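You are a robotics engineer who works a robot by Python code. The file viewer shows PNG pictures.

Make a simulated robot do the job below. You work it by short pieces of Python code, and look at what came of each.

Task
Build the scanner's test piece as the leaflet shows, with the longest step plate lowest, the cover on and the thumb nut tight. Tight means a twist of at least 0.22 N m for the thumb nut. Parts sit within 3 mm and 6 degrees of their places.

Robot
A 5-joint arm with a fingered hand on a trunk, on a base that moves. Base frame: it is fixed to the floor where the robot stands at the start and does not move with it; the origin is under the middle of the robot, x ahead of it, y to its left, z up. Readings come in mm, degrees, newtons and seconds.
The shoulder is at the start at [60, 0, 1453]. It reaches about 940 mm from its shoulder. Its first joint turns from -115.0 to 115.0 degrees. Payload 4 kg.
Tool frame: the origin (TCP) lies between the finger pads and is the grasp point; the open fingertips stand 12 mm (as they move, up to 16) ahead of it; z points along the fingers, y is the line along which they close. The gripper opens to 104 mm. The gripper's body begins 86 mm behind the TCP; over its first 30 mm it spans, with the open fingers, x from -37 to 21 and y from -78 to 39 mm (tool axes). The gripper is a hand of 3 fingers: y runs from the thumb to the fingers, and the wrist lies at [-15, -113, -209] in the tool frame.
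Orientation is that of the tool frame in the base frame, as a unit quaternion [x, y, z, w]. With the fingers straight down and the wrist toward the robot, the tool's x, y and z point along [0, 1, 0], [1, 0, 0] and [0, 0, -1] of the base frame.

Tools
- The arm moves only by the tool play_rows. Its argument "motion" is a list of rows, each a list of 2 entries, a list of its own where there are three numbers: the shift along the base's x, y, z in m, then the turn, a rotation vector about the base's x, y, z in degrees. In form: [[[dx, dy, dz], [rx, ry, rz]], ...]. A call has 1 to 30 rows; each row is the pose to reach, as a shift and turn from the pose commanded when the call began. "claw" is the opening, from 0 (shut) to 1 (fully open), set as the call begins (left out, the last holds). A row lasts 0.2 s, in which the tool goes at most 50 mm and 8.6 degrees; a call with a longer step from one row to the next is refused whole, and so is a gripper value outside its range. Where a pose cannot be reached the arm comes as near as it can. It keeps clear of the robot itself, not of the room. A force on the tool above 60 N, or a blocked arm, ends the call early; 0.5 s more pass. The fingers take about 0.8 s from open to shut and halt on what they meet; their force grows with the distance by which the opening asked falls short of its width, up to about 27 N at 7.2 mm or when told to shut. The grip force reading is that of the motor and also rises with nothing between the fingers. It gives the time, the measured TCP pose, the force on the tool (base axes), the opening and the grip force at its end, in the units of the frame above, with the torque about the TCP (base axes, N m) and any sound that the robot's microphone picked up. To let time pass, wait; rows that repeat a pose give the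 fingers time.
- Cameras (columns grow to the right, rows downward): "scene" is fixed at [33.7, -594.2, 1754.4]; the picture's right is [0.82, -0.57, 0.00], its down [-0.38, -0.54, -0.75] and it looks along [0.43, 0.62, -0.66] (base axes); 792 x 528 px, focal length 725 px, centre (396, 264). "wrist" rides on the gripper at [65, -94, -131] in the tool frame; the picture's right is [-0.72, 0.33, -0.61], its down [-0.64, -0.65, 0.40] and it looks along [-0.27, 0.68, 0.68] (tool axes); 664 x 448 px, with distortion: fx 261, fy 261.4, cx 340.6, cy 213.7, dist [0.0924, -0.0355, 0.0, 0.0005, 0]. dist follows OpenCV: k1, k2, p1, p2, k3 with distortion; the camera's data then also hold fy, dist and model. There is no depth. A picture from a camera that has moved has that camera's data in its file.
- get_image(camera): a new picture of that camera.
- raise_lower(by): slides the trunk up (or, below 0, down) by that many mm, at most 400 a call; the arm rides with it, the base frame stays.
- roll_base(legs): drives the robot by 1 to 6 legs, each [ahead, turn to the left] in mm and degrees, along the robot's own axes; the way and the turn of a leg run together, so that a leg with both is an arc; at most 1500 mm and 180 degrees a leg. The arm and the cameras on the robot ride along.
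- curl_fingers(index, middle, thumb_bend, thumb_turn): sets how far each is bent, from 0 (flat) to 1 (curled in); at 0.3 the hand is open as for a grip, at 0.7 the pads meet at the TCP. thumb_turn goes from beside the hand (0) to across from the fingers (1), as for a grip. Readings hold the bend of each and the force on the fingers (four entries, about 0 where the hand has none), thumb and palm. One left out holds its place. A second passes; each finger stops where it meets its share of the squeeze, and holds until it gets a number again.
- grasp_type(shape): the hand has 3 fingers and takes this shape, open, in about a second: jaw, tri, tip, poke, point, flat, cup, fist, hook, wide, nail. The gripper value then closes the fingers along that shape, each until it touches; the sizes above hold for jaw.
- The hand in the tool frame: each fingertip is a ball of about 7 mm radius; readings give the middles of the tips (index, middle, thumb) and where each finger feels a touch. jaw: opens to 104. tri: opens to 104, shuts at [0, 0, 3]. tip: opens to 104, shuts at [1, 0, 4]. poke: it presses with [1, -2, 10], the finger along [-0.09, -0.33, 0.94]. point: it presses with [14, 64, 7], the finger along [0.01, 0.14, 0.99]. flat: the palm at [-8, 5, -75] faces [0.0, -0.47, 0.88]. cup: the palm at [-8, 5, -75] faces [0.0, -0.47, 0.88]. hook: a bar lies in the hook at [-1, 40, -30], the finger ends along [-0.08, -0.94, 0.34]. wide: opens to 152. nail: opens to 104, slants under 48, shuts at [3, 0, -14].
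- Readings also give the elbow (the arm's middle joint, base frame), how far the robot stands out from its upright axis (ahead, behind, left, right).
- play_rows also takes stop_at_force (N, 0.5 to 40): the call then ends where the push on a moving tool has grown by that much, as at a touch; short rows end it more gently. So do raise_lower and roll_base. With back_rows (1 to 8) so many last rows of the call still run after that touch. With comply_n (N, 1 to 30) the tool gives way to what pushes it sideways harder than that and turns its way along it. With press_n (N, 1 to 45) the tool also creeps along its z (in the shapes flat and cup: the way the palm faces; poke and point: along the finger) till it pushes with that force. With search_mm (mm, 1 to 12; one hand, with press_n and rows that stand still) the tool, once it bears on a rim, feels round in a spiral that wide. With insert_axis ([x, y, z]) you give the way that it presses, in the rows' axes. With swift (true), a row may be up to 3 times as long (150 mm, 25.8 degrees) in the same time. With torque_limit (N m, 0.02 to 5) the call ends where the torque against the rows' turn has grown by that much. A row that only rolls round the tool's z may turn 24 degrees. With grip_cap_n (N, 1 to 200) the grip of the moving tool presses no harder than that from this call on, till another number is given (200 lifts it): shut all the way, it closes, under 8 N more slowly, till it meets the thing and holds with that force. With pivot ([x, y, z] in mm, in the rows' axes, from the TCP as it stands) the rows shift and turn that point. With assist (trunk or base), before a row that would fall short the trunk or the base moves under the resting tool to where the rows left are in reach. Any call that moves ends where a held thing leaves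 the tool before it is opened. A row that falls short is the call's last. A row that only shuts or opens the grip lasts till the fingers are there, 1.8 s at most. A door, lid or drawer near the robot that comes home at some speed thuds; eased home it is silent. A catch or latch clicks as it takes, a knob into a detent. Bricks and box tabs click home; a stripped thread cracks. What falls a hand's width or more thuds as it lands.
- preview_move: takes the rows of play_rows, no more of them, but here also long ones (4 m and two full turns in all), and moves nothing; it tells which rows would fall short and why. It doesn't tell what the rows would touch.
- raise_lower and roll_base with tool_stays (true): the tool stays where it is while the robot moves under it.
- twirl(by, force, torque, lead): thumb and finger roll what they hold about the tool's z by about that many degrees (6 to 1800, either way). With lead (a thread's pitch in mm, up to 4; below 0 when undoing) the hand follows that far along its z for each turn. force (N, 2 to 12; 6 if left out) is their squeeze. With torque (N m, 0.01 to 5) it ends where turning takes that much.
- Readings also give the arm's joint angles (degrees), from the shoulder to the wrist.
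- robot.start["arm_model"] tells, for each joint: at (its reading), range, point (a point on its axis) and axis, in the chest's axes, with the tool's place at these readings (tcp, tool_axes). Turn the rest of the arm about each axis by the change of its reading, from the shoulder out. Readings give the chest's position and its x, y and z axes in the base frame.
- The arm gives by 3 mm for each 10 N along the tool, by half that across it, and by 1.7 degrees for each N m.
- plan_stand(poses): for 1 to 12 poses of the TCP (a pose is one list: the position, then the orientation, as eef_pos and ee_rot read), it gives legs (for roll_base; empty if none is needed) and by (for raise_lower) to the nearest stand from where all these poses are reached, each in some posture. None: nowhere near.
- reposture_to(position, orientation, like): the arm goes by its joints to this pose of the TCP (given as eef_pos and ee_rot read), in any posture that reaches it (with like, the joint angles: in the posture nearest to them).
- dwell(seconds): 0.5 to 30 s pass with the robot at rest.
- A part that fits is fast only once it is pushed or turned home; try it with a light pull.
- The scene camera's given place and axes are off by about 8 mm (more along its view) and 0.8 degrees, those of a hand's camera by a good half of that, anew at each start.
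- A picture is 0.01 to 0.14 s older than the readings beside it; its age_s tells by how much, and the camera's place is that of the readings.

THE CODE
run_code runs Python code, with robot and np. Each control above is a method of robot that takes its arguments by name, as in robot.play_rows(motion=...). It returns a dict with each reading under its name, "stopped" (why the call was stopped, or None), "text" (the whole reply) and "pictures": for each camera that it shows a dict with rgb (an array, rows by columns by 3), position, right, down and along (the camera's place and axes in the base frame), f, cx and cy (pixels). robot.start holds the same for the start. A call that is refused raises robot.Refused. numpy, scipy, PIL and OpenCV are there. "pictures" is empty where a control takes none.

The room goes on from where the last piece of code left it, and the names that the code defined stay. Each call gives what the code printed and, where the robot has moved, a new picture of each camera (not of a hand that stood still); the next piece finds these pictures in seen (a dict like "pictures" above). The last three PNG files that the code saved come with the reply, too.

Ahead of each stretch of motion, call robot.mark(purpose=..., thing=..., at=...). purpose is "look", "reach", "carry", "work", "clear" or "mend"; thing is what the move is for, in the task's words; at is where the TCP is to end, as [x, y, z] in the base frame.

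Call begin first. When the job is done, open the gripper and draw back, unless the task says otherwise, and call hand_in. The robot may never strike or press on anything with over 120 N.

Request:
begin()

```text
The code runs in /workdir/runs/start0.
time: 0.0
eef_pos: [138.7, 272.4, 956.8]
ee_rot: [0.178, 0.953, 0.246, 0.023]
force: [0.1, 0.6, 0.0]
wrist_torque: [-0.01, -0.03, 0.02]
width: 103.8
gripper_force: 0.1
shape: jaw
bend: [0.3, 0.3, 0.3, 0.97]
finger forces: [0.1, 0.0, 0.0, 0.1, 0.0, 0.1]
fingertips: [[5.8, 58.1, 3.1], [-10.6, 59.5, 3.5], [-0.6, -58.8, 2.3]]
joint angles: [-70.6, 101.8, 0.0, 126.8, 0.0, -114.1, 2.8]
elbow: [167.7, 306.7, 1347.5]
trunk travel left (down, up): [-966.0, 24.0]
robot x, y, heading: [0.9, -1.9, 0.1]
stands out: [286.0, 286.0, 388.0, 326.0]
chest position: [0.3, -0.1, 1452.7]
chest axes: [[1.0, 0.0, 0.0], [0.0, 1.0, -0.0002], [0.0, 0.0002, 1.0]]
at 0 s; pictures: scene, wrist
```

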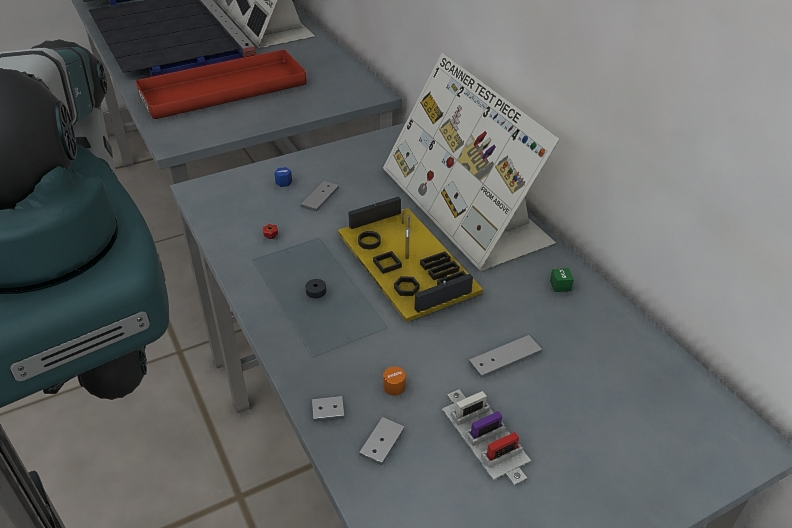

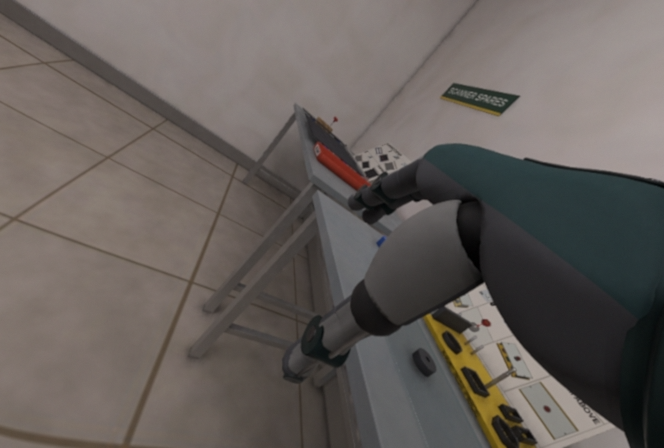

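```python
import numpy as np, cv2, os, json
from PIL import Image
print(robot.start.keys())
for k,v in robot.start.items():
    if k not in('pictures','text'): print(k, v)
P=robot.start['pictures']
for c in P:
    print(c,{k:v for k,v in P[c].items() if k!='rgb'})
print([m for m in dir(robot) if not m.startswith('_')])
print(os.getcwd(), os.listdir('.'))
def crop(img,x0,y0,x1,y1,s,name):
    im=Image.fromarray(img[y0:y1,x0:x1]).resize((int((x1-x0)*s),int((y1-y0)*s)),Image.LANCZOS); im.save(name)
S=P['scene']['rgb']
crop(S,370,40,570,280,5,'a.png')
crop(S,240,150,500,370,5,'b.png')
crop(S,290,320,590,500,4,'c.png')
```

```text
dict_keys(['stopped', 'text', 'time', 'eef_pos', 'ee_rot', 'force', 'wrist_torque', 'width', 'gripper_force', 'shape', 'bend', 'finger forces', 'fingertips', 'joint angles', 'elbow', 'trunk travel left (down, up)', 'robot x, y, heading', 'stands out', 'chest position', 'chest axes', 'pictures', 'arm_model'])
stopped None
time 0.0
eef_pos [138.7, 272.4, 956.8]
ee_rot [0.178, 0.953, 0.246, 0.023]
force [0.1, 0.6, 0.0]
wrist_torque [-0.01, -0.03, 0.02]
width 103.8
gripper_force 0.1
shape jaw
bend [0.3, 0.3, 0.3, 0.97]
finger forces [0.1, 0.0, 0.0, 0.1, 0.0, 0.1]
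fingertips [[5.8, 58.1, 3.1], [-10.6, 59.5, 3.5], [-0.6, -58.8, 2.3]]
joint angles [-70.6, 101.8, 0.0, 126.8, 0.0, -114.1, 2.8]
elbow [167.7, 306.7, 1347.5]
trunk travel left (down, up) [-966.0, 24.0]
robot x, y, heading [0.9, -1.9, 0.1]
stands out [286.0, 286.0, 388.0, 326.0]
chest position [0.3, -0.1, 1452.7]
chest axes [[1.0, 0.0, 0.0], [0.0, 1.0, -0.0002], [0.0, 0.0002, 1.0]]
arm_model {'at': [-70.58, 101.76, 0.0, 126.77, 0.0, -114.11, 2.77], 'range': [[-112.0, 112.0], [-18.0, 155.0], [0.0, 0.0], [2.0, 147.0], [0.0, 0.0], [-115.0, 115.0], [-172.0, 172.0]], 'point': [[60.0, -0.3, -99.9], [60.0, -0.3, 0.1], [93.2, 93.7, -20.7], [168.0, 305.9, -105.6], [147.9, 249.0, -208.8], [87.8, 78.6, -368.5], [109.0, 138.8, -397.4]], 'axis': [[0.0, 0.0002, -1.0], [-0.9431, 0.3326, 0.0001], [0.0, 0.0, 0.0], [-0.9431, 0.3326, 0.0001], [0.0, 0.0, 0.0], [-0.9431, 0.3326, 0.0001], [0.3028, 0.8587, -0.4134]], 'slides': [False, False, False, False, False, False, False], 'tcp': [138.5, 272.9, -497.2], 'tool_axes': [[-0.9353, 0.351, 0.0441], [0.3284, 0.8149, 0.4776], [0.1317, 0.4612, -0.8775]]}
scene {'position': array([  33.7, -594.2, 1754.4]), 'right': array([ 0.8183, -0.5748,  0.    ]), 'down': array([-0.3783, -0.5386, -0.7528]), 'along': array([ 0.4327,  0.616 , -0.6582]), 'f': 725.3, 'cx': 396.0, 'cy': 264.0, 'age_s': 0.052}
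wrist {'position': array([  28.2,  160.5, 1029.2]), 'right': array([ 0.6983, -0.2689,  0.6633]), 'down': array([ 0.4392, -0.5706, -0.6939]), 'along': array([ 0.5651,  0.7759, -0.2804]), 'f': 261.0, 'cx': 340.6, 'cy': 213.7, 'fy': 261.4, 'dist': array([ 0.0924, -0.0355,  0.    ,  0.0005,  0.    ]), 'model': 'radial', 'age_s': 0.026}
['Refused', 'start']
/workdir/runs/start0 ['now.json', '.link', '.new', '.mark', '.shown', 'printed.txt', 'pics']
at 0 s; pictures: a.png, b.png, c.png
```

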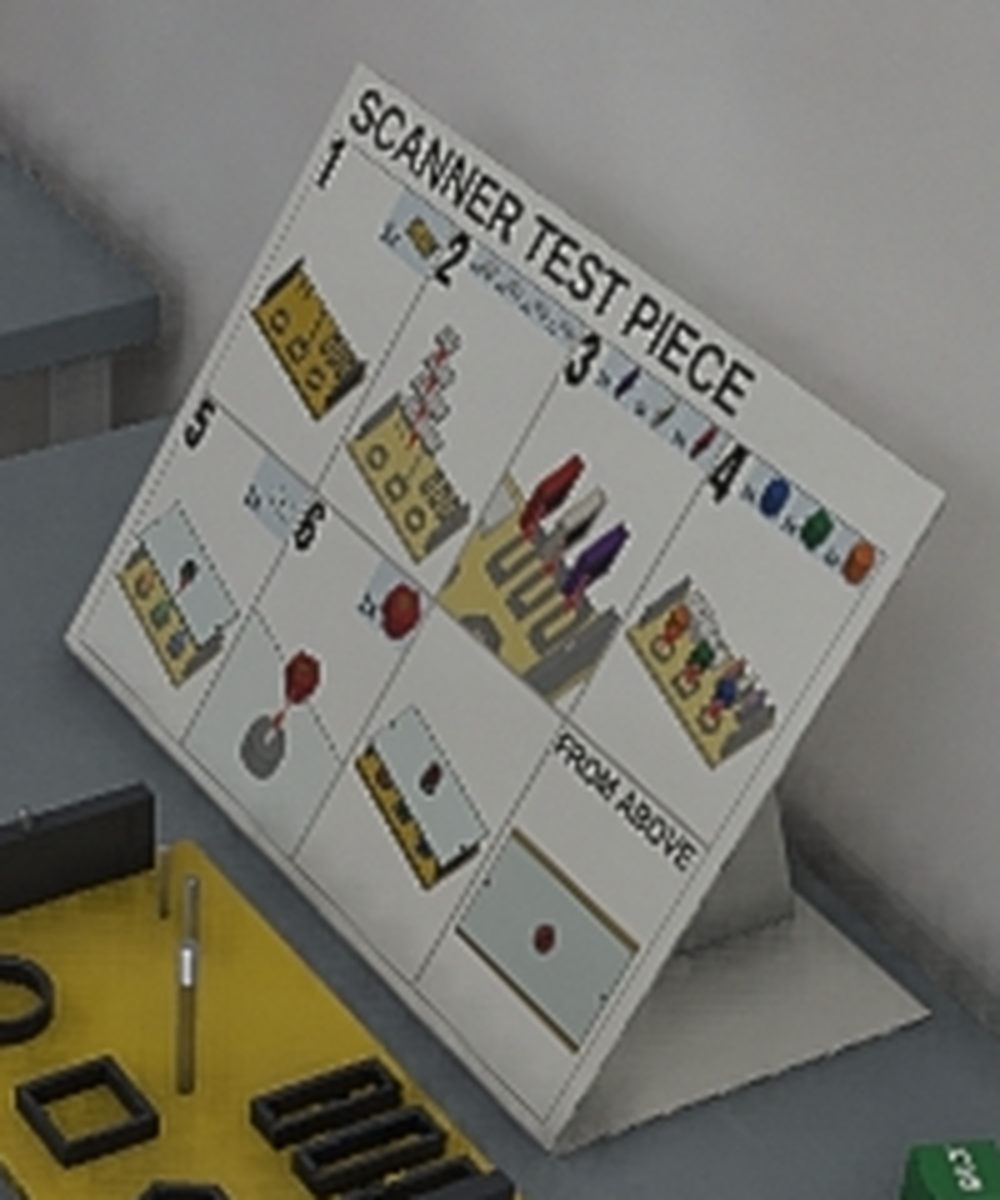

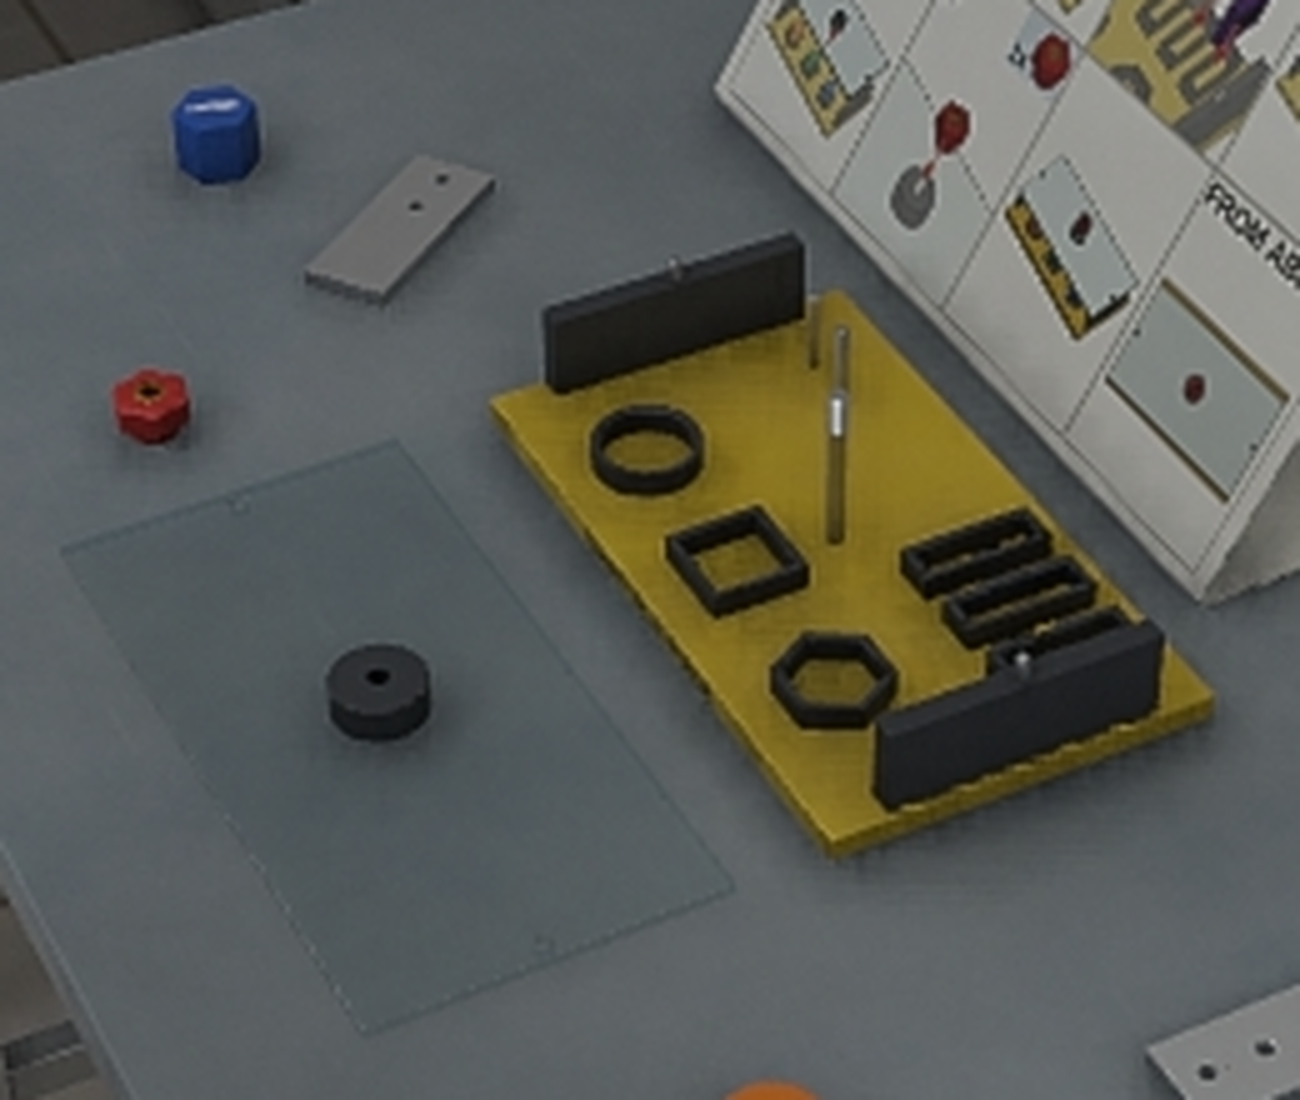

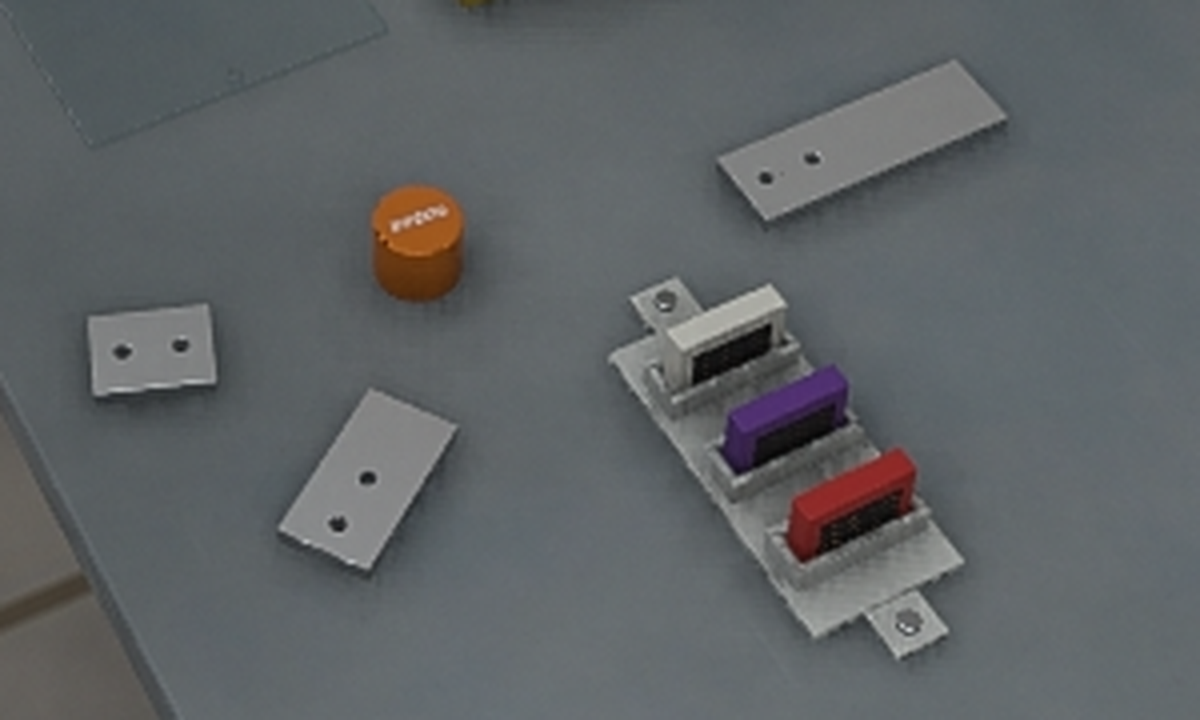

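```python
ims=[robot.get_image(camera='scene') for i in range(6)]
print(ims[0].keys())
A=np.stack([i['pictures']['scene']['rgb'] for i in ims]).astype(np.float32)
print(A.std(0).mean(), [i.get('time') for i in ims])
Sm=A.mean(0)
src=np.float32([[442,52.8],[559.2,138.8],[480.2,270],[383,167.6]])
W,H=1500,1060
M=cv2.getPerspectiveTransform(src-0.5,np.float32([[0,0],[W,0],[W,H],[0,H]]))
Image.fromarray(np.clip(cv2.warpPerspective(Sm,M,(W,H),flags=cv2.INTER_LANCZOS4)*1.4,0,255).astype(np.uint8)).save('a.png')
crop(P['wrist']['rgb'],380,240,620,448,5,'b.png')
```

```text
dict_keys(['stopped', 'text', 'taken', 'pictures'])
0.6632815 [None, None, None, None, None, None]
at 0 s; pictures: a.png, b.png
```

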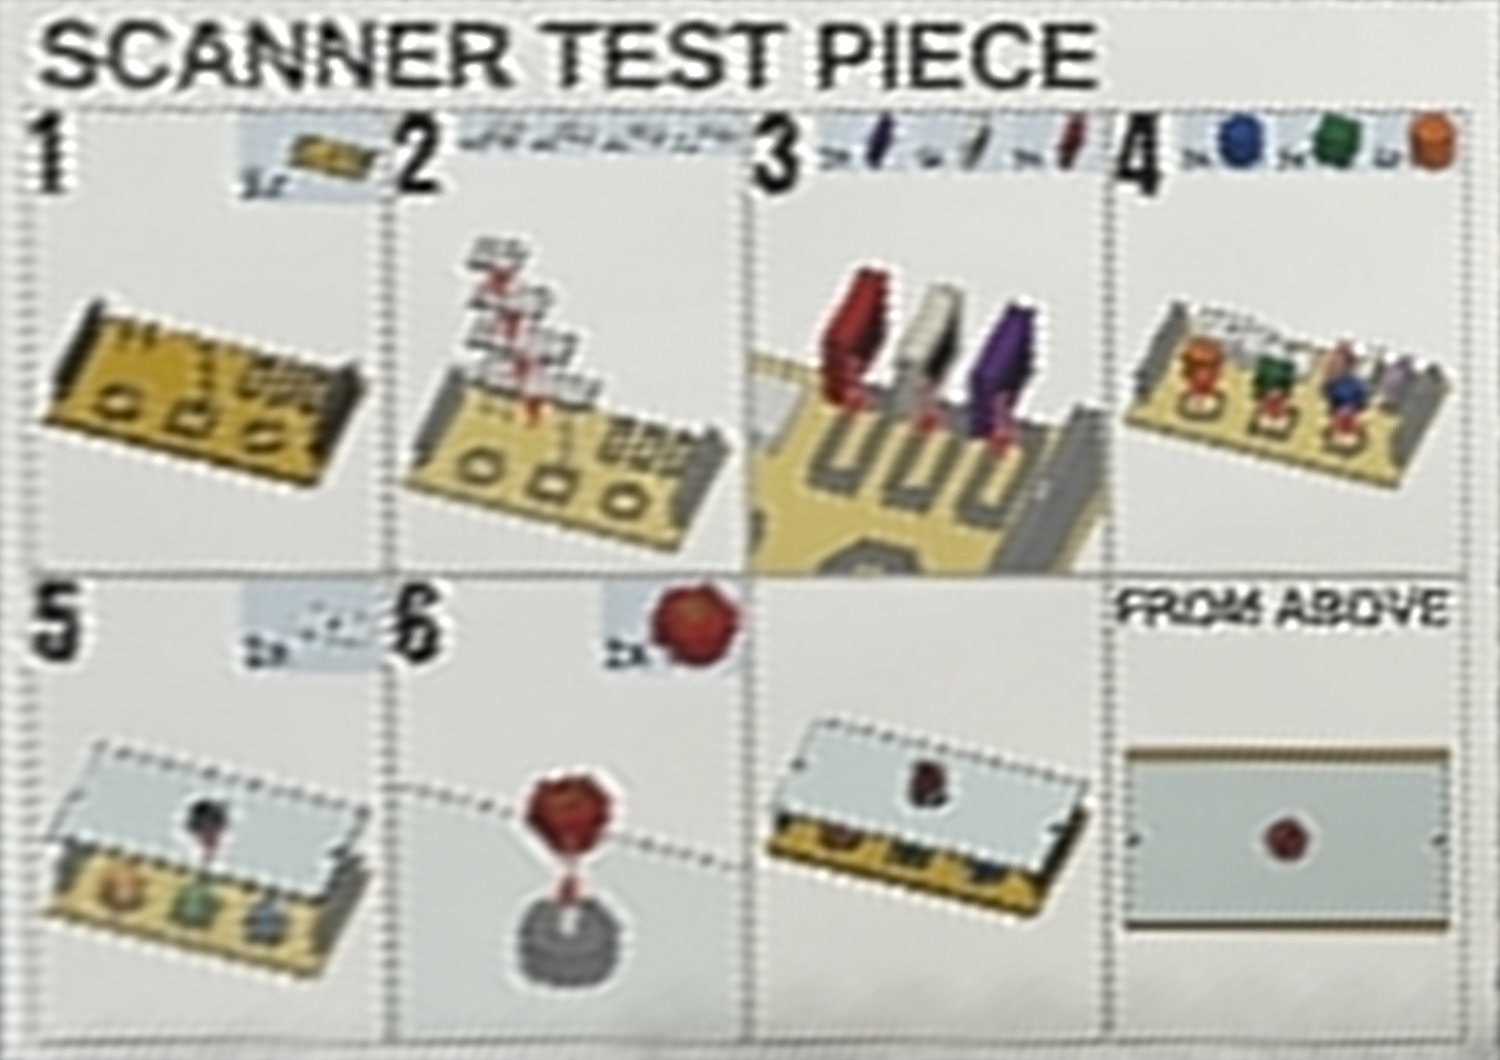

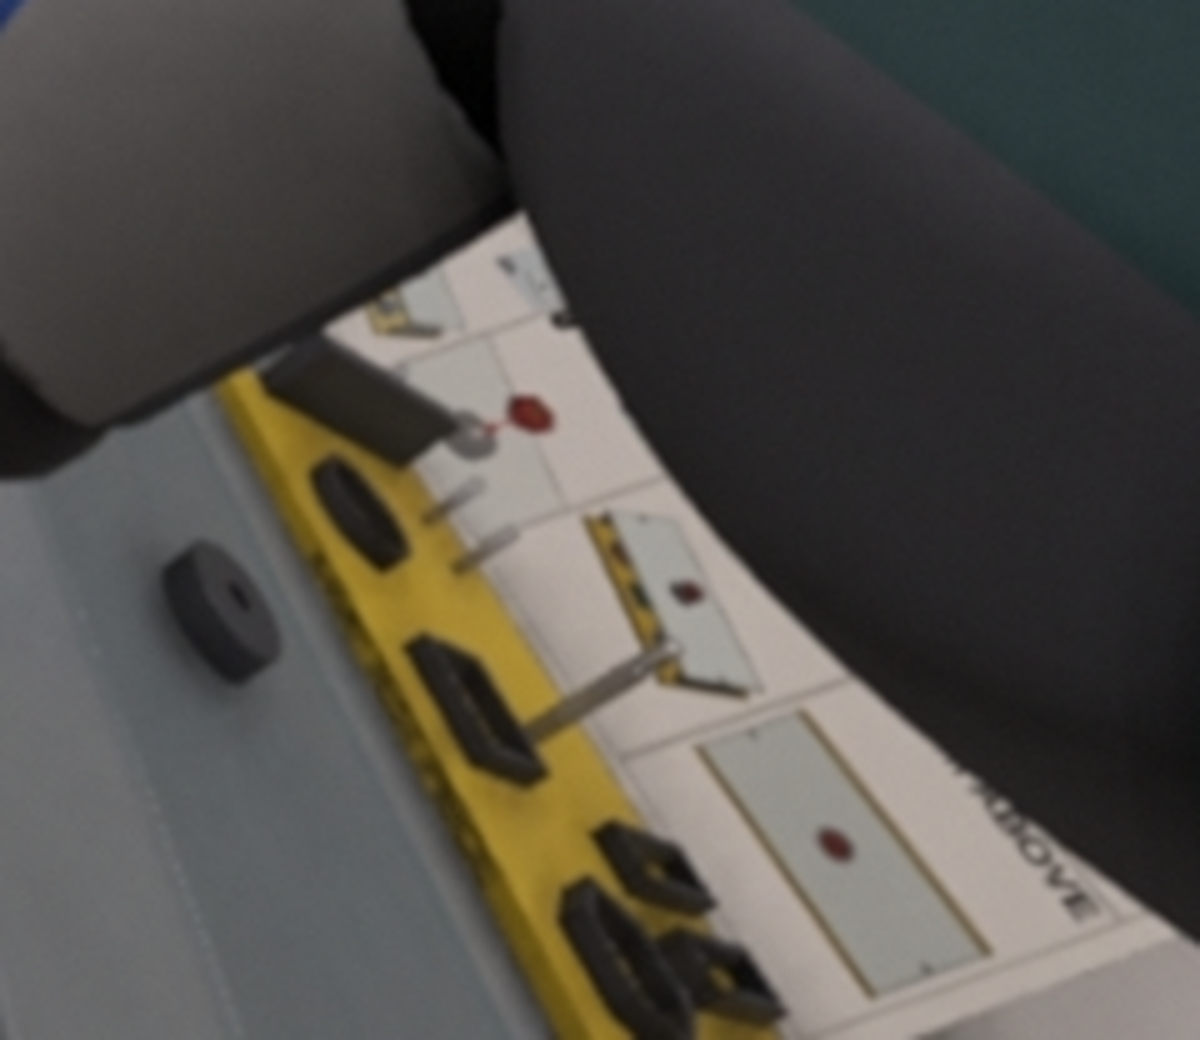

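```python
from scipy.spatial.transform import Rotation as Rot
np.set_printoptions(precision=2,suppress=True,linewidth=160)
def ray(c,u,v):
    if 'dist' in c and c.get('dist') is not None:
        K=np.array([[c['f'],0,c['cx']],[0,c.get('fy',c['f']),c['cy']],[0,0,1.]])
        p=cv2.undistortPointsIter(np.array([[[u,v]]],float),K,np.array(c['dist'],float),None,None,(3,50,1e-9))[0,0]
    else: p=np.array([(u-c['cx'])/c['f'],(v-c['cy'])/c['f']])
    d=p[0]*np.array(c['right'])+p[1]*np.array(c['down'])+np.array(c['along'])
    return np.array(c['position'],float),d/np.linalg.norm(d)
def proj(c,X):
    X=np.atleast_2d(np.array(X,float))-np.array(c['position'])
    z=X@c['along']; x=X@c['right']/z; y=X@c['down']/z
    if c.get('dist') is not None:
        k1,k2,p1,p2,k3=c['dist']; r2=x*x+y*y; rad=1+k1*r2+k2*r2**2+k3*r2**3
        x,y=x*rad+2*p1*x*y+p2*(r2+2*x*x), y*rad+p1*(r2+2*y*y)+2*p2*x*y
    return np.stack([c['f']*x+c['cx'],c.get('fy',c['f'])*y+c['cy']],1)
def onz(c,u,v,z):
    o,d=ray(c,u,v); return o+d*(z-o[2])/d[2]
def tri(obs):
    A=np.zeros((3,3));b=np.zeros(3);R=[ray(*o) for o in obs]
    for o,d in R:
        M=np.eye(3)-np.outer(d,d);A+=M;b+=M@o
    X=np.linalg.solve(A,b)
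    return X,[float(np.linalg.norm(np.cross(X-o,d))) for o,d in R]
cs=P['scene'];cw=P['wrist']
sb=lambda u,v:(cs,240+u/5,150+v/5); wb=lambda u,v:(cw,380+u/5,240+v/5)
for n,a,b in [('rodtop',(838,398),(672,650)),('knob',(378,677),(238,597)),('p1base',(814,367),(428,520)),('p1top',(815,298),(480,485)),('p2top',(841,327),(515,533)),('sq corner',(668,538),(410,645))]:
    print(n,tri([sb(*a),wb(*b)]))
print(tri([(cs,171,185),(cw,316,190)]))
print(tri([(cs,283,177),(cw,381,241)]))
```

```text
rodtop (array([683.41, 299.13, 889.23]), [10.145383908713432, 10.145383908713425])
knob (array([489.07, 325.03, 824.95]), [8.908477073731163, 8.908477073730939])
p1base (array([738.78, 394.53, 821.49]), [12.786285619665147, 12.786285619665284])
p1top (array([741.46, 396.64, 852.78]), [10.650245304775448, 10.650245304775247])
p2top (array([738.12, 373.02, 853.69]), [10.423804683319943, 10.423804683319712])
sq corner (array([624.72, 329.41, 822.69]), [7.546807663948716, 7.54680766394843])
(array([391.79, 820.2 , 806.56]), [8.547601959982433, 8.547601959982396])
(array([611.12, 694.46, 819.29]), [13.378184948627428, 13.378184948627172])
at 0 s; pictures: none, as the robot has not moved
```

```python
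def topview(c,img,z,x0,x1,y0,y1,s,name=None,grid=50,gain=1.4):
    xs=np.arange(x1,x0,-1/s); ys=np.arange(y1,y0,-1/s)
    X,Y=np.meshgrid(xs,ys,indexing='ij')
    uv=proj(c,np.stack([X.ravel(),Y.ravel(),np.full(X.size,z)],1)).reshape(*X.shape,2).astype(np.float32)
    out=cv2.remap(img.astype(np.float32),uv[...,0]-0.5,uv[...,1]-0.5,cv2.INTER_CUBIC)
    out=np.clip(out*gain,0,255).astype(np.uint8).copy()
    if grid:
        for x in np.arange(np.ceil(x0/grid)*grid,x1,grid):
            r=int(round((x1-x)*s)); cv2.line(out,(0,r),(12,r),(255,255,0),1); cv2.putText(out,str(int(x)),(14,r+4),0,0.4,(255,255,0),1)
            for y in np.arange(np.ceil(y0/grid)*grid,y1,grid): cv2.circle(out,(int(round((y1-y)*s)),r),1,(0,255,255),-1)
        for y in np.arange(np.ceil(y0/grid)*grid,y1,grid):
            q=int(round((y1-y)*s)); cv2.line(out,(q,0),(q,12),(255,255,0),1); cv2.putText(out,str(int(y)),(q-12,24),0,0.4,(255,255,0),1)
    if name: Image.fromarray(out).save(name)
    return out
topview(cs,Sm,805,330,1000,-350,860,1.3,'a.png');
```

```text
at 0 s; pictures: a.png
```

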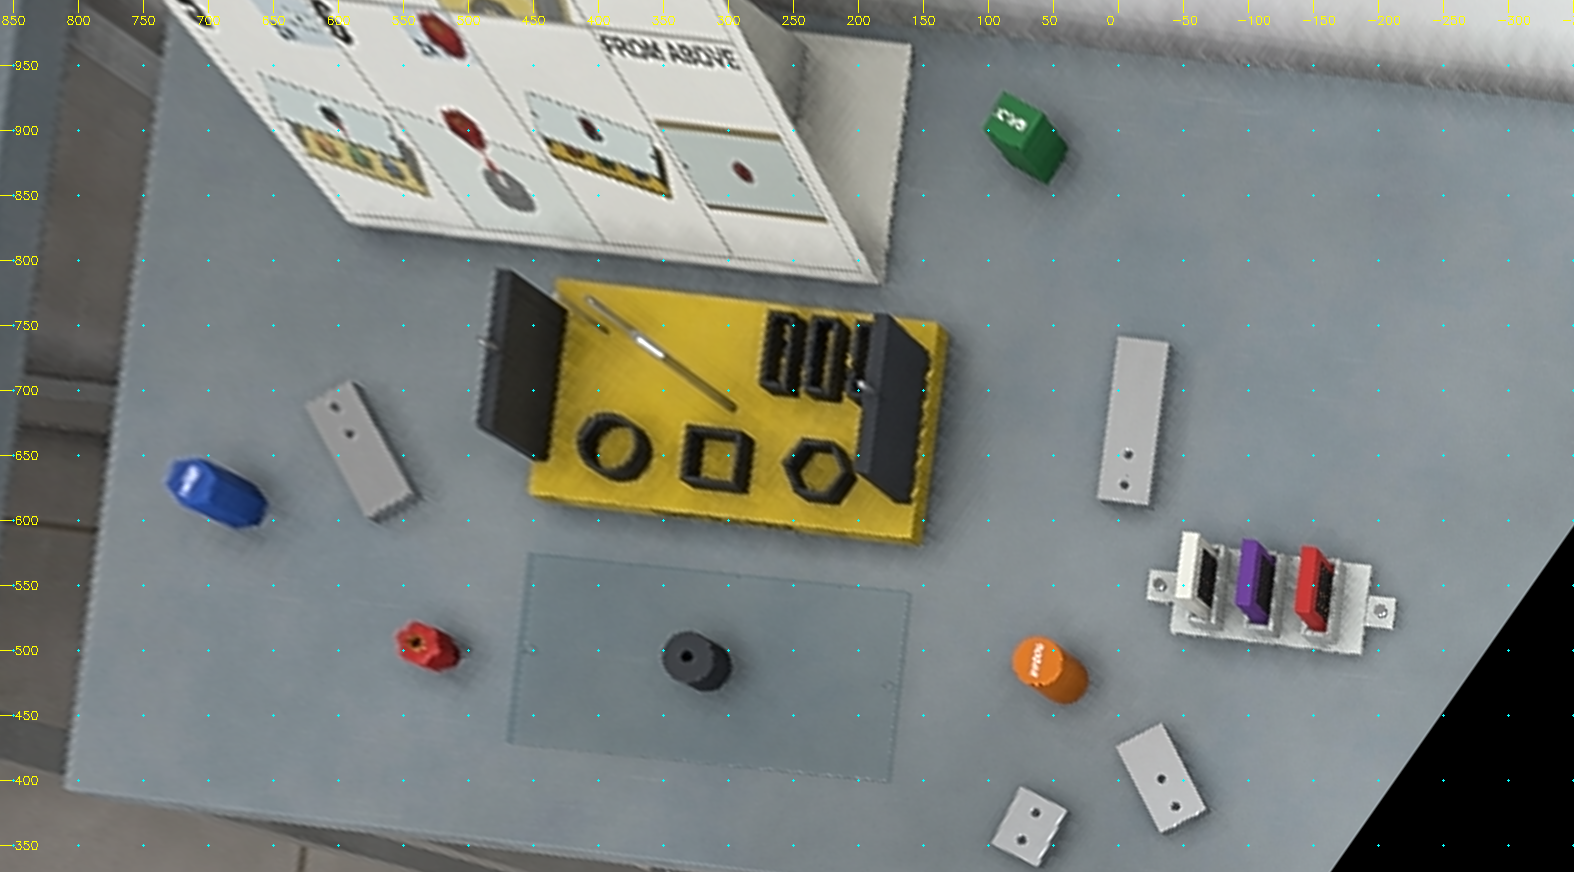

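```python
am=robot.start['arm_model']; ch=np.array(robot.start['chest position'])
big=cv2.resize(np.clip(Sm*1.7,0,255).astype(np.uint8),None,fx=2,fy=2,interpolation=cv2.INTER_CUBIC)
for i,p in enumerate(am['point']+[am['tcp']]):
    q=proj(cs,np.array(p)+ch)[0]; print(i,q); cv2.circle(big,tuple((q*2).astype(int)),4,(255,0,0),-1)
for z in range(0,1700,100):
    q=proj(cs,[0,0,z])[0]; cv2.circle(big,tuple((q*2).astype(int)),3,(0,255,0),-1); print(z,q,end=';')
Image.fromarray(big).save('a.png')
print()
for n,u,v in [('FL',171,185),('front',345,527),('BR',791,464),('right',700,520),('t2 FR',158,157),('t2 BR',402,100),('t2 front',76,0)]:
    print(n,onz(cs,u,v,805))
for n,u,v in [('leg',240,410),('leg2',220,364)]: print(n,onz(cs,u,v,0))
Image.fromarray(np.clip(cv2.resize(P['wrist']['rgb'],None,fx=2.2,fy=2.2,interpolation=cv2.INTER_CUBIC)*1.6,0,255).astype(np.uint8)).save('b.png')
```

```text
0 [ 34.78 232.85]
1 [ -6.51 134.46]
2 [16.33 99.19]
3 [60.68 75.38]
4 [ 82.67 173.34]
5 [113.69 364.36]
6 [119.95 343.07]
7 [125.44 326.13]
0 [218.25 752.01];100 [210.13 736.4 ];200 [201.23 719.3 ];300 [191.43 700.48];400 [180.6  679.67];500 [168.55 656.52];600 [155.08 630.64];700 [139.91 601.49];800 [122.71 568.43];900 [103.02 530.61];1000 [ 80.28 486.92];1100 [ 53.72 435.87];1200 [ 22.27 375.44];1300 [-15.55 302.78];1400 [-61.88 213.77];1500 [-119.96  102.17];1600 [-194.91  -41.85];
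FL [396.28 811.23 805.  ]
front [ 276.34 -124.06  805.  ]
BR [ 882.49 -424.84  805.  ]
right [ 693.58 -404.12  805.  ]
t2 FR [415.43 939.84 805.  ]
t2 BR [1055.14  831.96  805.  ]
t2 front [ 551.08 2039.19  805.  ]
leg [424.88 773.4    0.  ]
leg2 [452.68 974.23   0.  ]
at 0 s; pictures: a.png, b.png
```

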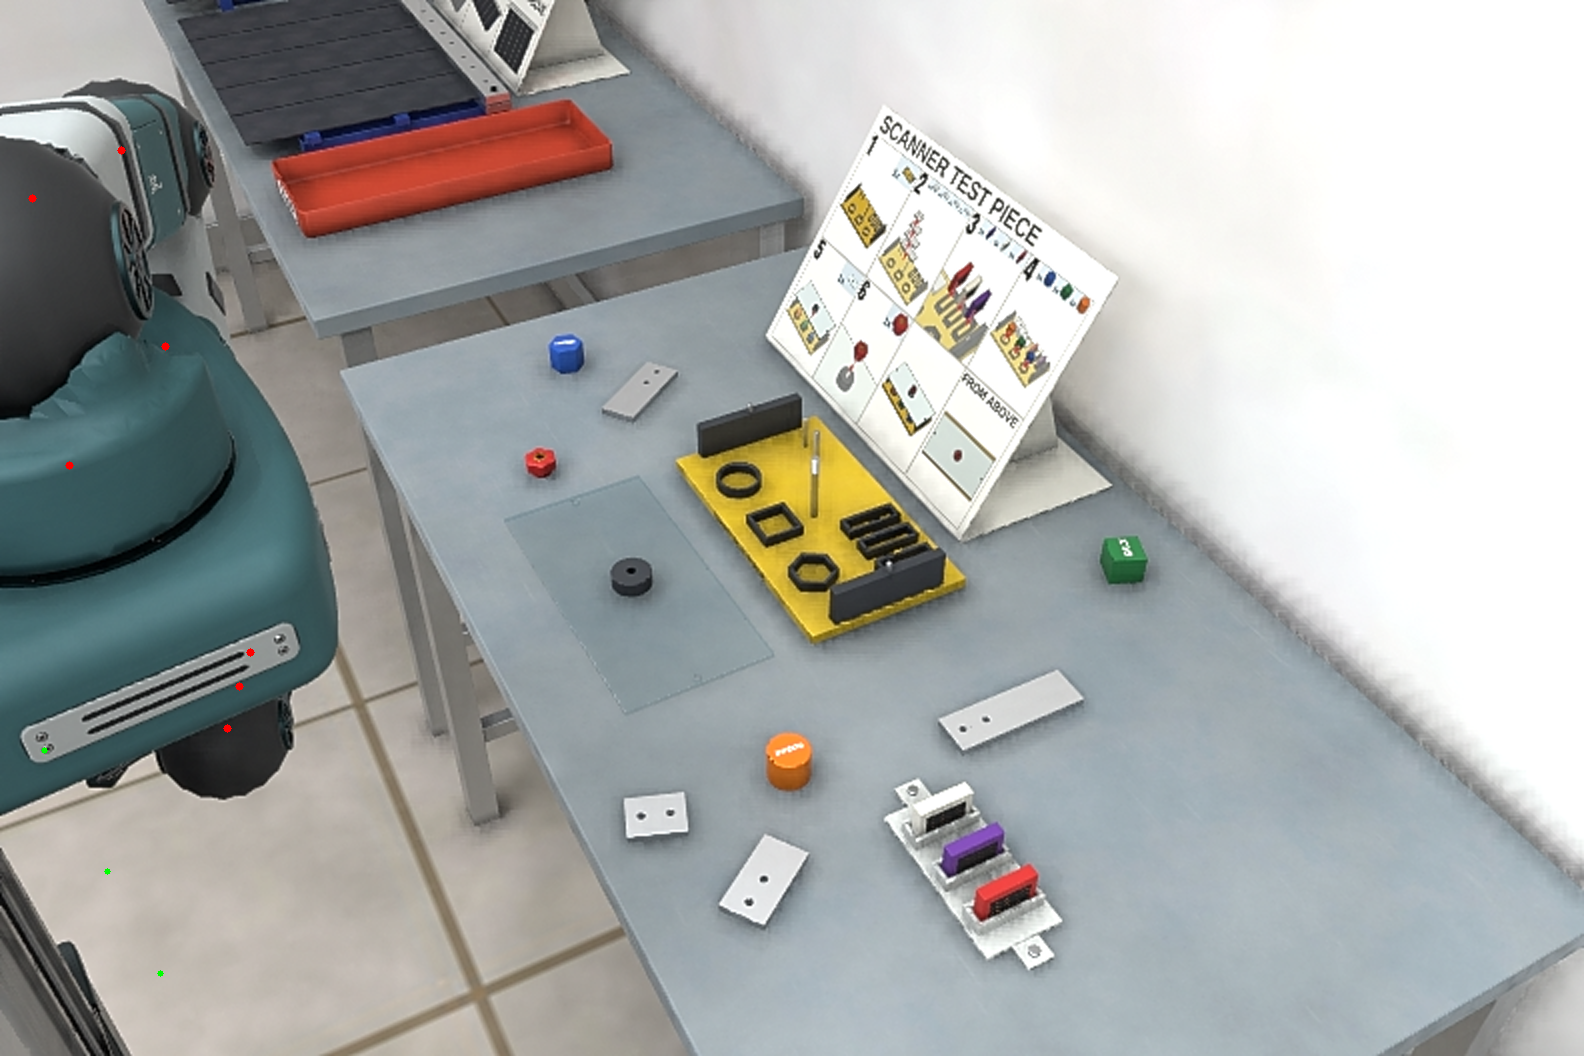

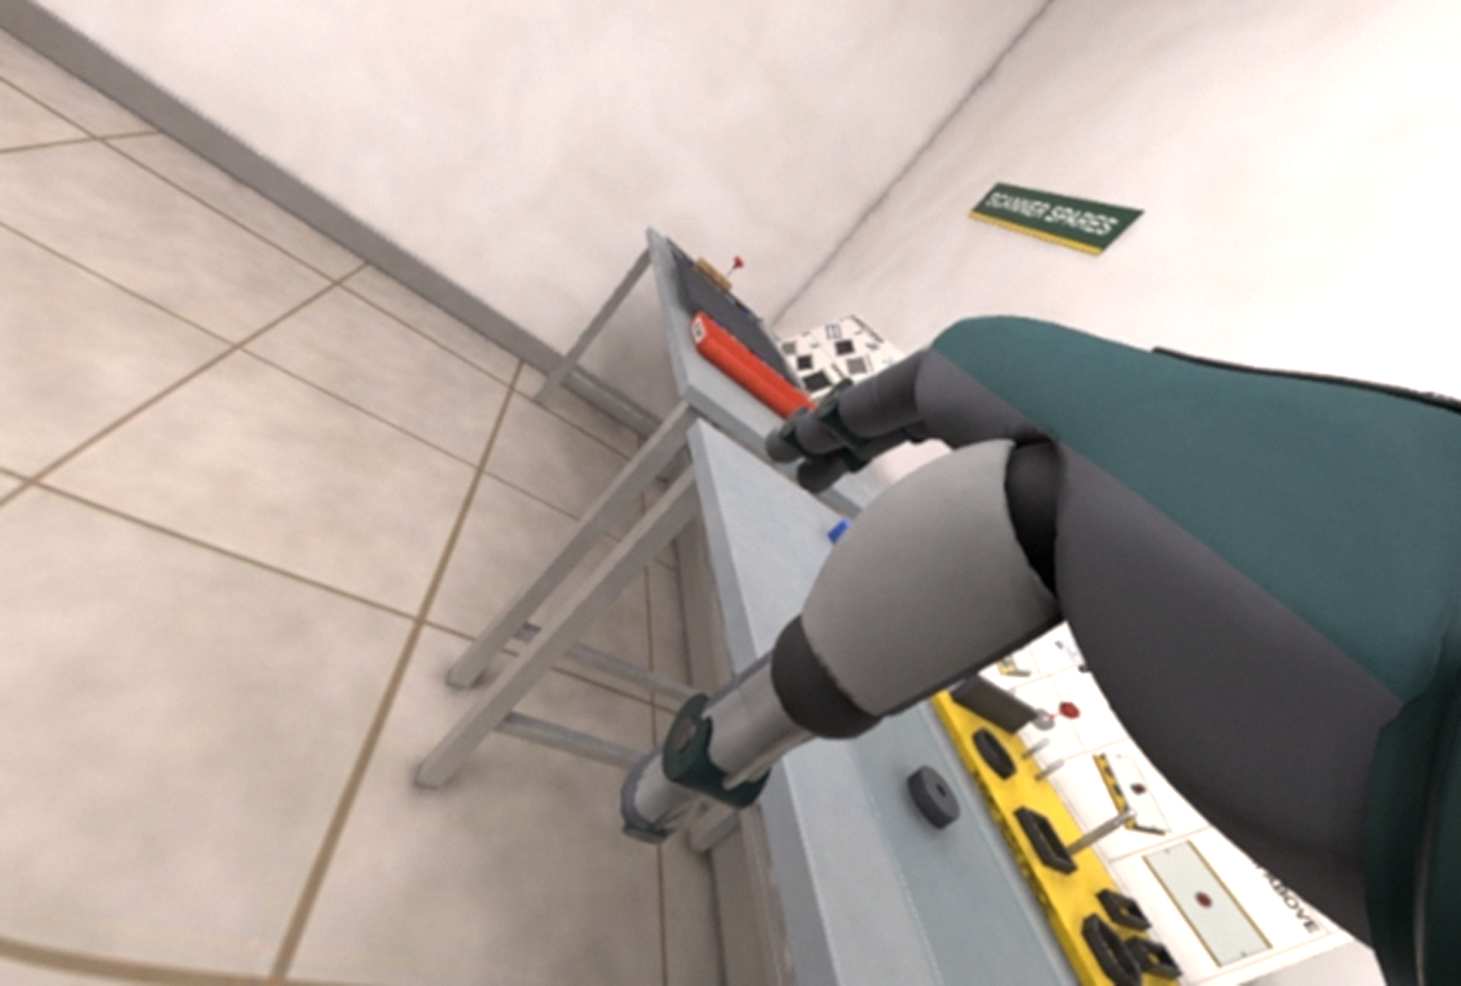

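```python
import time
for u,v in [(0,424),(62,528),(30,472),(38,474),(52,520)]:
    o,d=ray(cs,u,v); print((u,v),[ (o+d*(y-o[1])/d[1]).round() for y in (-60,0,60)])
print('carriage')
for u,v in [(168,320),(160,336),(0,405),(150,230),(110,160)]:
    print((u,v),[onz(cs,u,v,z).round() for z in (1200,1250,1300,1350)])
AP=np.array(am['point']);AX=np.array(am['axis']);Q0=np.array(am['at']);T0=np.array(am['tcp']);R0=np.array(am['tool_axes']).T
def fk_chest(q):
    R=np.eye(3);t=np.zeros(3);pts=[]
    for i in range(7):
        pts.append(R@AP[i]+t)
        if np.linalg.norm(AX[i])<.5: continue
        Ri=Rot.from_rotvec(AX[i]/np.linalg.norm(AX[i])*np.radians(q[i]-Q0[i])).as_matrix()
        t=t+R@(AP[i]-Ri@AP[i]);R=R@Ri
    return R@T0+t,R@R0,pts
p,R,pts=fk_chest([0,0,0,0,0,0,0]);print(p,R,np.array(pts))
print(R0.T@AX[6], R0.T@(AP[5]-T0), R0.T@(AP[6]-T0))
print(Rot.from_quat(robot.start['ee_rot']).as_matrix(),R0)
print(robot.start['text'])
print(open('now.json').read()[:600], os.listdir('pics'))
```

```text
(0, 424) [array([ -31.,  -60., 1211.]), array([ -38.,    0., 1150.]), array([ -45.,   60., 1090.])]
(62, 528) [array([ -30.,  -60., 1027.]), array([-37.,   0., 945.]), array([-44.,  60., 864.])]
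(30, 472) [array([ -29.,  -60., 1133.]), array([ -36.,    0., 1063.]), array([-44.,  60., 994.])]
(38, 474) [array([ -24.,  -60., 1125.]), array([ -31.,    0., 1054.]), array([-37.,  60., 984.])]
(52, 520) [array([ -34.,  -60., 1048.]), array([-42.,   0., 968.]), array([-50.,  60., 889.])]
carriage
(168, 320) [array([ 147.,  -10., 1200.]), array([ 137.,  -62., 1250.]), array([ 126., -115., 1300.]), array([ 116., -168., 1350.])]
(160, 336) [array([ 131.,  -27., 1200.]), array([ 122.,  -78., 1250.]), array([ 114., -129., 1300.]), array([ 105., -181., 1350.])]
(0, 405) [array([ -27.,  -26., 1200.]), array([ -21.,  -77., 1250.]), array([ -16., -128., 1300.]), array([ -10., -179., 1350.])]
(150, 230) [array([ 188.,  150., 1200.]), array([ 174.,   83., 1250.]), array([ 160.,   16., 1300.]), array([ 146.,  -51., 1350.])]
(110, 160) [array([ 199.,  333., 1200.]), array([ 184.,  249., 1250.]), array([ 169.,  165., 1300.]), array([ 154.,   82., 1350.])]
[ 95.36  14.56 929.63] [[ 0.  -0.8  0.6]
 [ 1.  -0.  -0. ]
 [ 0.   0.6  0.8]] [[ 60.    -0.3  -99.9 ]
 [ 60.02  -0.31   0.1 ]
 [ 60.08  -0.39 101.94]
 [ 97.39  -0.42 339.51]
 [ 60.04  -0.42 453.08]
 [ 60.08  -0.49 694.22]
 [ 60.02  -0.48 764.28]]
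[-0.   0.6  0.8] [ -15.1  -113.52 -209.22] [ -15.08  -71.3  -153.31]
[[-0.94  0.33  0.13]
 [ 0.35  0.82  0.46]
 [ 0.04  0.48 -0.88]] [[-0.94  0.33  0.13]
 [ 0.35  0.81  0.46]
 [ 0.04  0.48 -0.88]]
time: 0.0
eef_pos: [138.7, 272.4, 956.8]
ee_rot: [0.178, 0.953, 0.246, 0.023]
force: [0.1, 0.6, 0.0]
wrist_torque: [-0.01, -0.03, 0.02]
width: 103.8
gripper_force: 0.1
shape: jaw
bend: [0.3, 0.3, 0.3, 0.97]
finger forces: [0.1, 0.0, 0.0, 0.1, 0.0, 0.1]
fingertips: [[5.8, 58.1, 3.1], [-10.6, 59.5, 3.5], [-0.6, -58.8, 2.3]]
joint angles: [-70.6, 101.8, 0.0, 126.8, 0.0, -114.1, 2.8]
elbow: [167.7, 306.7, 1347.5]
trunk travel left (down, up): [-966.0, 24.0]
robot x, y, heading: [0.9, -1.9, 0.1]
stands out: [286.0, 286.0, 388.0, 326.0]
chest position: [0.3, -0.1, 1452.7]
chest axes: [[1.0, 0.0, 0.0], [0.0, 1.0, -0.0002], [0.0, 0.0002, 1.0]]
{"scene": "pics/001_scene", "wrist": "pics/001_wrist"} ['001_scene.png', '000_scene.png', '006_scene.png', '002_scene.png', '007_scene.png', '000_wrist.json', '000_scene.json', '001_wrist.json', '005_scene.png', '001_wrist.png', '005_scene.json', '003_scene.json', '003_scene.png', '000_wrist.png', '006_scene.json', '007_scene.json', '004_scene.json', '002_scene.json', '004_scene.png', '001_scene.json']
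at 0 s; pictures: none, as the robot has not moved
```

```python
PSI=np.radians(-6.5)
def uv2xy(u,v,z=None):
    p=np.array([u*np.cos(PSI)-v*np.sin(PSI),u*np.sin(PSI)+v*np.cos(PSI)])
    return p if z is None else np.r_[p,z]
def xy2uv(p): return np.array([p[0]*np.cos(PSI)+p[1]*np.sin(PSI),-p[0]*np.sin(PSI)+p[1]*np.cos(PSI)])
AT=R0.T@AX[6]; AT/=np.linalg.norm(AT); B0=np.degrees(np.arctan2(AT[1],AT[2])); WT=R0.T@(AP[5]-T0)
Rz=lambda a:Rot.from_euler('z',a,degrees=True).as_matrix()
Ry=lambda a:Rot.from_euler('y',a,degrees=True).as_matrix()
RD=np.array([[0,1,0],[1,0,0],[0,0,-1.]])
def Rloc(pitch,roll): return Ry(-pitch)@RD@Rot.from_rotvec(AT*np.radians(roll)).as_matrix()
class St: pass
st=St(); st.r=robot.start; LOG=[]; VIEWS=[]
def shoulder(r=None):
    r=r or st.r; c=np.array(r['chest position']); return c+60*np.array(r['chest axes'][0])
def poseR(p,pitch,roll,S=None):
    S=shoulder() if S is None else S
    Rl=Rloc(pitch,roll); off=-(Rl@WT)[1]; d=np.array(p[:2])-S[:2]
    a=np.degrees(np.arctan2(d[1],d[0])-np.arcsin(off/np.linalg.norm(d)))
    return Rz(a)@Rl,a
def cur():
    return np.array(st.r['eef_pos'],float),Rot.from_quat(st.r['ee_rot']).as_matrix()
def params(p=None,R=None,S=None):
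    if p is None: p,R=cur()
    S=shoulder() if S is None else S
    W=p+R@WT; d=W-S; a=np.degrees(np.arctan2(d[1],d[0])); Rl=Rz(-a)@R; ax=Rl@AT
    pitch=np.degrees(np.arctan2(ax[0],-ax[2]))-B0
    rv=Rot.from_matrix((Ry(-pitch)@RD).T@Rl).as_rotvec()
    return pitch,np.degrees(rv@AT),a
def show(r):
    p,R=cur(); pr=params()
    print('t',r.get('time'),'pos',p,'uv',xy2uv(p),'pitch/roll/az',np.array(pr),'yawY %.1f'%np.degrees(np.arctan2(R[1,1],R[0,1])),'F',r['force'],'T',r['wrist_torque'],'w',r['width'],'g',r['gripper_force'],'stop',r['stopped'])
    extra=[l for l in r['text'].split('\n') if l.split(':')[0] not in ('time','eef_pos','ee_rot','force','wrist_torque','width','gripper_force','shape','bend','finger forces','fingertips','joint angles','elbow','trunk travel left (down, up)','robot x, y, heading','stands out','chest position','chest axes')]
    if extra: print('  ',extra)
def upd(r,quiet=False):
    st.r=r; LOG.append({k:v for k,v in r.items() if k!='pictures'})
    if not quiet: show(r)
    return r
def rows_from(poses):
    p0,Rc=cur(); return [[list(map(float,(p-p0)/1000)),list(map(float,np.degrees(Rot.from_matrix(R@Rc.T).as_rotvec())))] for p,R in poses]
from scipy.interpolate import PchipInterpolator
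def path(wps,step=40,astep=7,ease=True,smooth=True):
    # wps: list of (p,pitch,roll); flowing path from the current pose
    p0,Rc=cur(); pi,ro,_=params()
    if abs(ro)>150: ro=st.r['joint angles'][6]
    K=np.array([np.r_[p0,pi,ro]]+[np.r_[w[0],w[1],w[2]] for w in wps])
    seg=np.maximum(np.linalg.norm(np.diff(K[:,:3],axis=0),axis=1)/step,np.linalg.norm(np.diff(K[:,3:],axis=0),axis=1)/astep)+1e-6
    s=np.r_[0,np.cumsum(seg)]; ss=np.linspace(0,s[-1],400)
    D=PchipInterpolator(s,K)(ss) if smooth else np.stack([np.interp(ss,s,K[:,i]) for i in range(5)],1)
    Rs=Rot.from_matrix(np.array([poseR(d[:3],d[3],d[4])[0] for d in D]))
    c=np.r_[0,np.cumsum(np.maximum(np.linalg.norm(np.diff(D[:,:3],axis=0),axis=1)/step,np.degrees((Rs[1:]*Rs[:-1].inv()).magnitude())/astep)+1e-9)]
    n=max(1,int(np.ceil(c[-1]+(1 if ease and c[-1]>1 else 0))))
    w=np.ones(n)
    if ease and n>=3: w[0]=w[-1]=0.5
    t=np.cumsum(w)/w.sum()*c[-1]
    D2=np.stack([np.interp(t,c,D[:,i]) for i in range(5)],1)
    return [(d[:3],poseR(d[:3],d[3],d[4])[0]) for d in D2]
def go(wps,step=40,astep=7,ease=True,smooth=True,preview=False,**kw):
    rows=rows_from(path(wps,step,astep,ease,smooth))
    if preview: print(len(rows),robot.preview_move(motion=rows)['text']); return
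    return upd(robot.play_rows(motion=rows,**kw))
def snap(tag,n=1):
    a=[robot.get_image(camera='wrist')['pictures']['wrist'] for i in range(n)]; b=[robot.get_image(camera='scene')['pictures']['scene'] for i in range(n)]
    w=dict(a[-1]); w['rgb']=np.mean([x['rgb'] for x in a],0).round().astype(np.uint8); s=dict(b[-1]); s['rgb']=np.mean([x['rgb'] for x in b],0).round().astype(np.uint8)
    p,R=cur(); V=dict(tag=tag,w=w,s=s,p=p,R=R,r=LOG[-1] if LOG else None); VIEWS.append(V); return V
def big(img,name,s=2,gain=1.5,box=None):
    if box: img=img[box[1]:box[3],box[0]:box[2]]
    Image.fromarray(np.clip(cv2.resize(img.astype(np.float32),None,fx=s,fy=s,interpolation=cv2.INTER_CUBIC)*gain,0,255).astype(np.uint8)).save(name)
print(B0,WT,params())
p,R=cur(); print(poseR(p,*params()[:2])[0]-R)
go([([430,170,1060],0,0)],preview=True)
go([([430,170,1060],0,0),([700,10,1090],0,0)],preview=True)
```

```text
36.99604290458092 [ -15.1  -113.52 -209.22] (np.float64(28.519094787011568), np.float64(2.6659254681518596), np.float64(70.40997233859072))
[[ 0. -0.  0.]
 [ 0.  0. -0.]
 [-0.  0. -0.]]
10 would fall short: row 2, 3, 4, 5, 6, 7, 8, 9, 10 (row 2: the arm would meet the robot's body; short by 35.0 mm and 7.0 degrees; another posture of the arm reaches the last pose; with assist the robot looks for a place from which the rows are in reach)
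fingertips at the last pose, as now bent (base frame): [[481.0, 198.0, 1056.0], [489.0, 183.0, 1055.0], [375.0, 148.0, 1057.0]]
18 would fall short: row 1, 2, 3, 4, 5, 6, 7, 8, 9, 10, 11, 12, 13, 14, 15, 16, 17, 18 (row 1: the arm would meet the robot's body; short by 4.0 mm and 1.0 degrees; another posture of the arm reaches the last pose; with assist the robot looks for a place from which the rows are in reach)
fingertips at the last pose, as now bent (base frame): [[758.0, 16.0, 1086.0], [759.0, -1.0, 1085.0], [641.0, 11.0, 1087.0]]
at 0 s; pictures: scene, wrist
```

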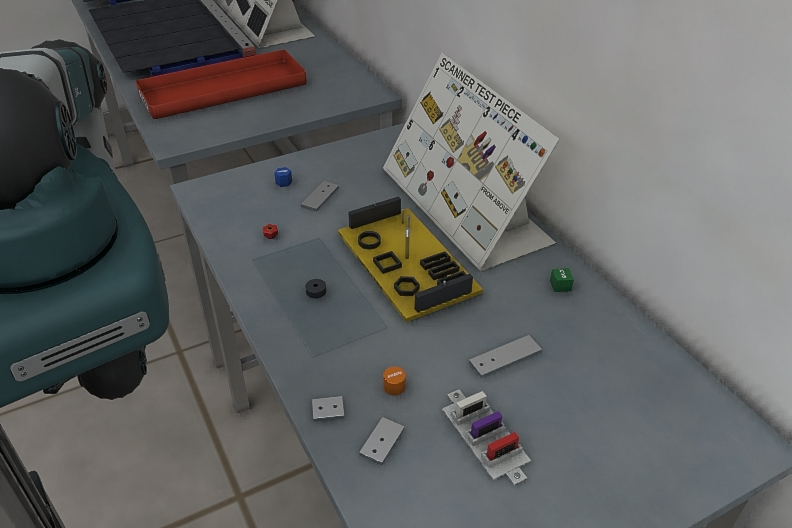

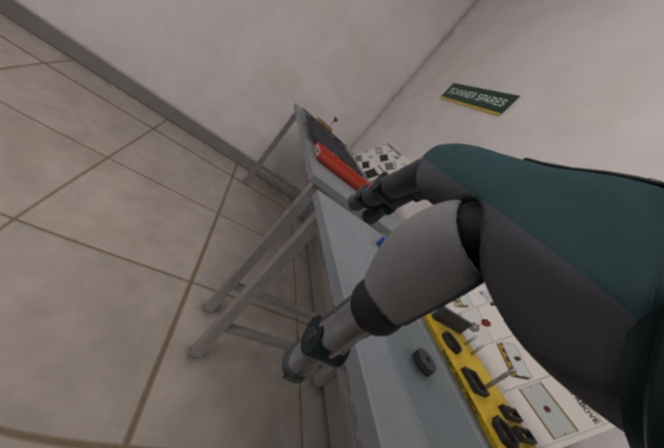

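```python
for w in ([([300,310,960],8,0),([480,260,985],0,0)],[([330,280,957],8,0),([500,230,980],0,0),([620,120,1020],0,0),([700,10,1080],0,0)]):
    go(w,preview=True)
```

```text
11 would fall short: row 2, 3, 4, 5, 6, 7, 8, 9, 10, 11 (row 2: the arm would meet the robot's body; short by 31.0 mm and 6.0 degrees; another posture of the arm reaches the last pose; with assist the robot looks for a place from which the rows are in reach)
fingertips at the last pose, as now bent (base frame): [[527.0, 295.0, 981.0], [536.0, 281.0, 980.0], [429.0, 231.0, 982.0]]
19 would fall short: row 2, 3, 4, 5, 6, 7, 8, 9, 10, 11, 12, 13, 14, 15, 16, 17, 18, 19 (row 2: the arm would meet the robot's body; short by 32.0 mm and 7.0 degrees; another posture of the arm reaches the last pose; with assist the robot looks for a place from which the rows are in reach)
fingertips at the last pose, as now bent (base frame): [[758.0, 16.0, 1076.0], [759.0, -1.0, 1075.0], [641.0, 11.0, 1077.0]]
at 0 s; pictures: scene, wrist
```

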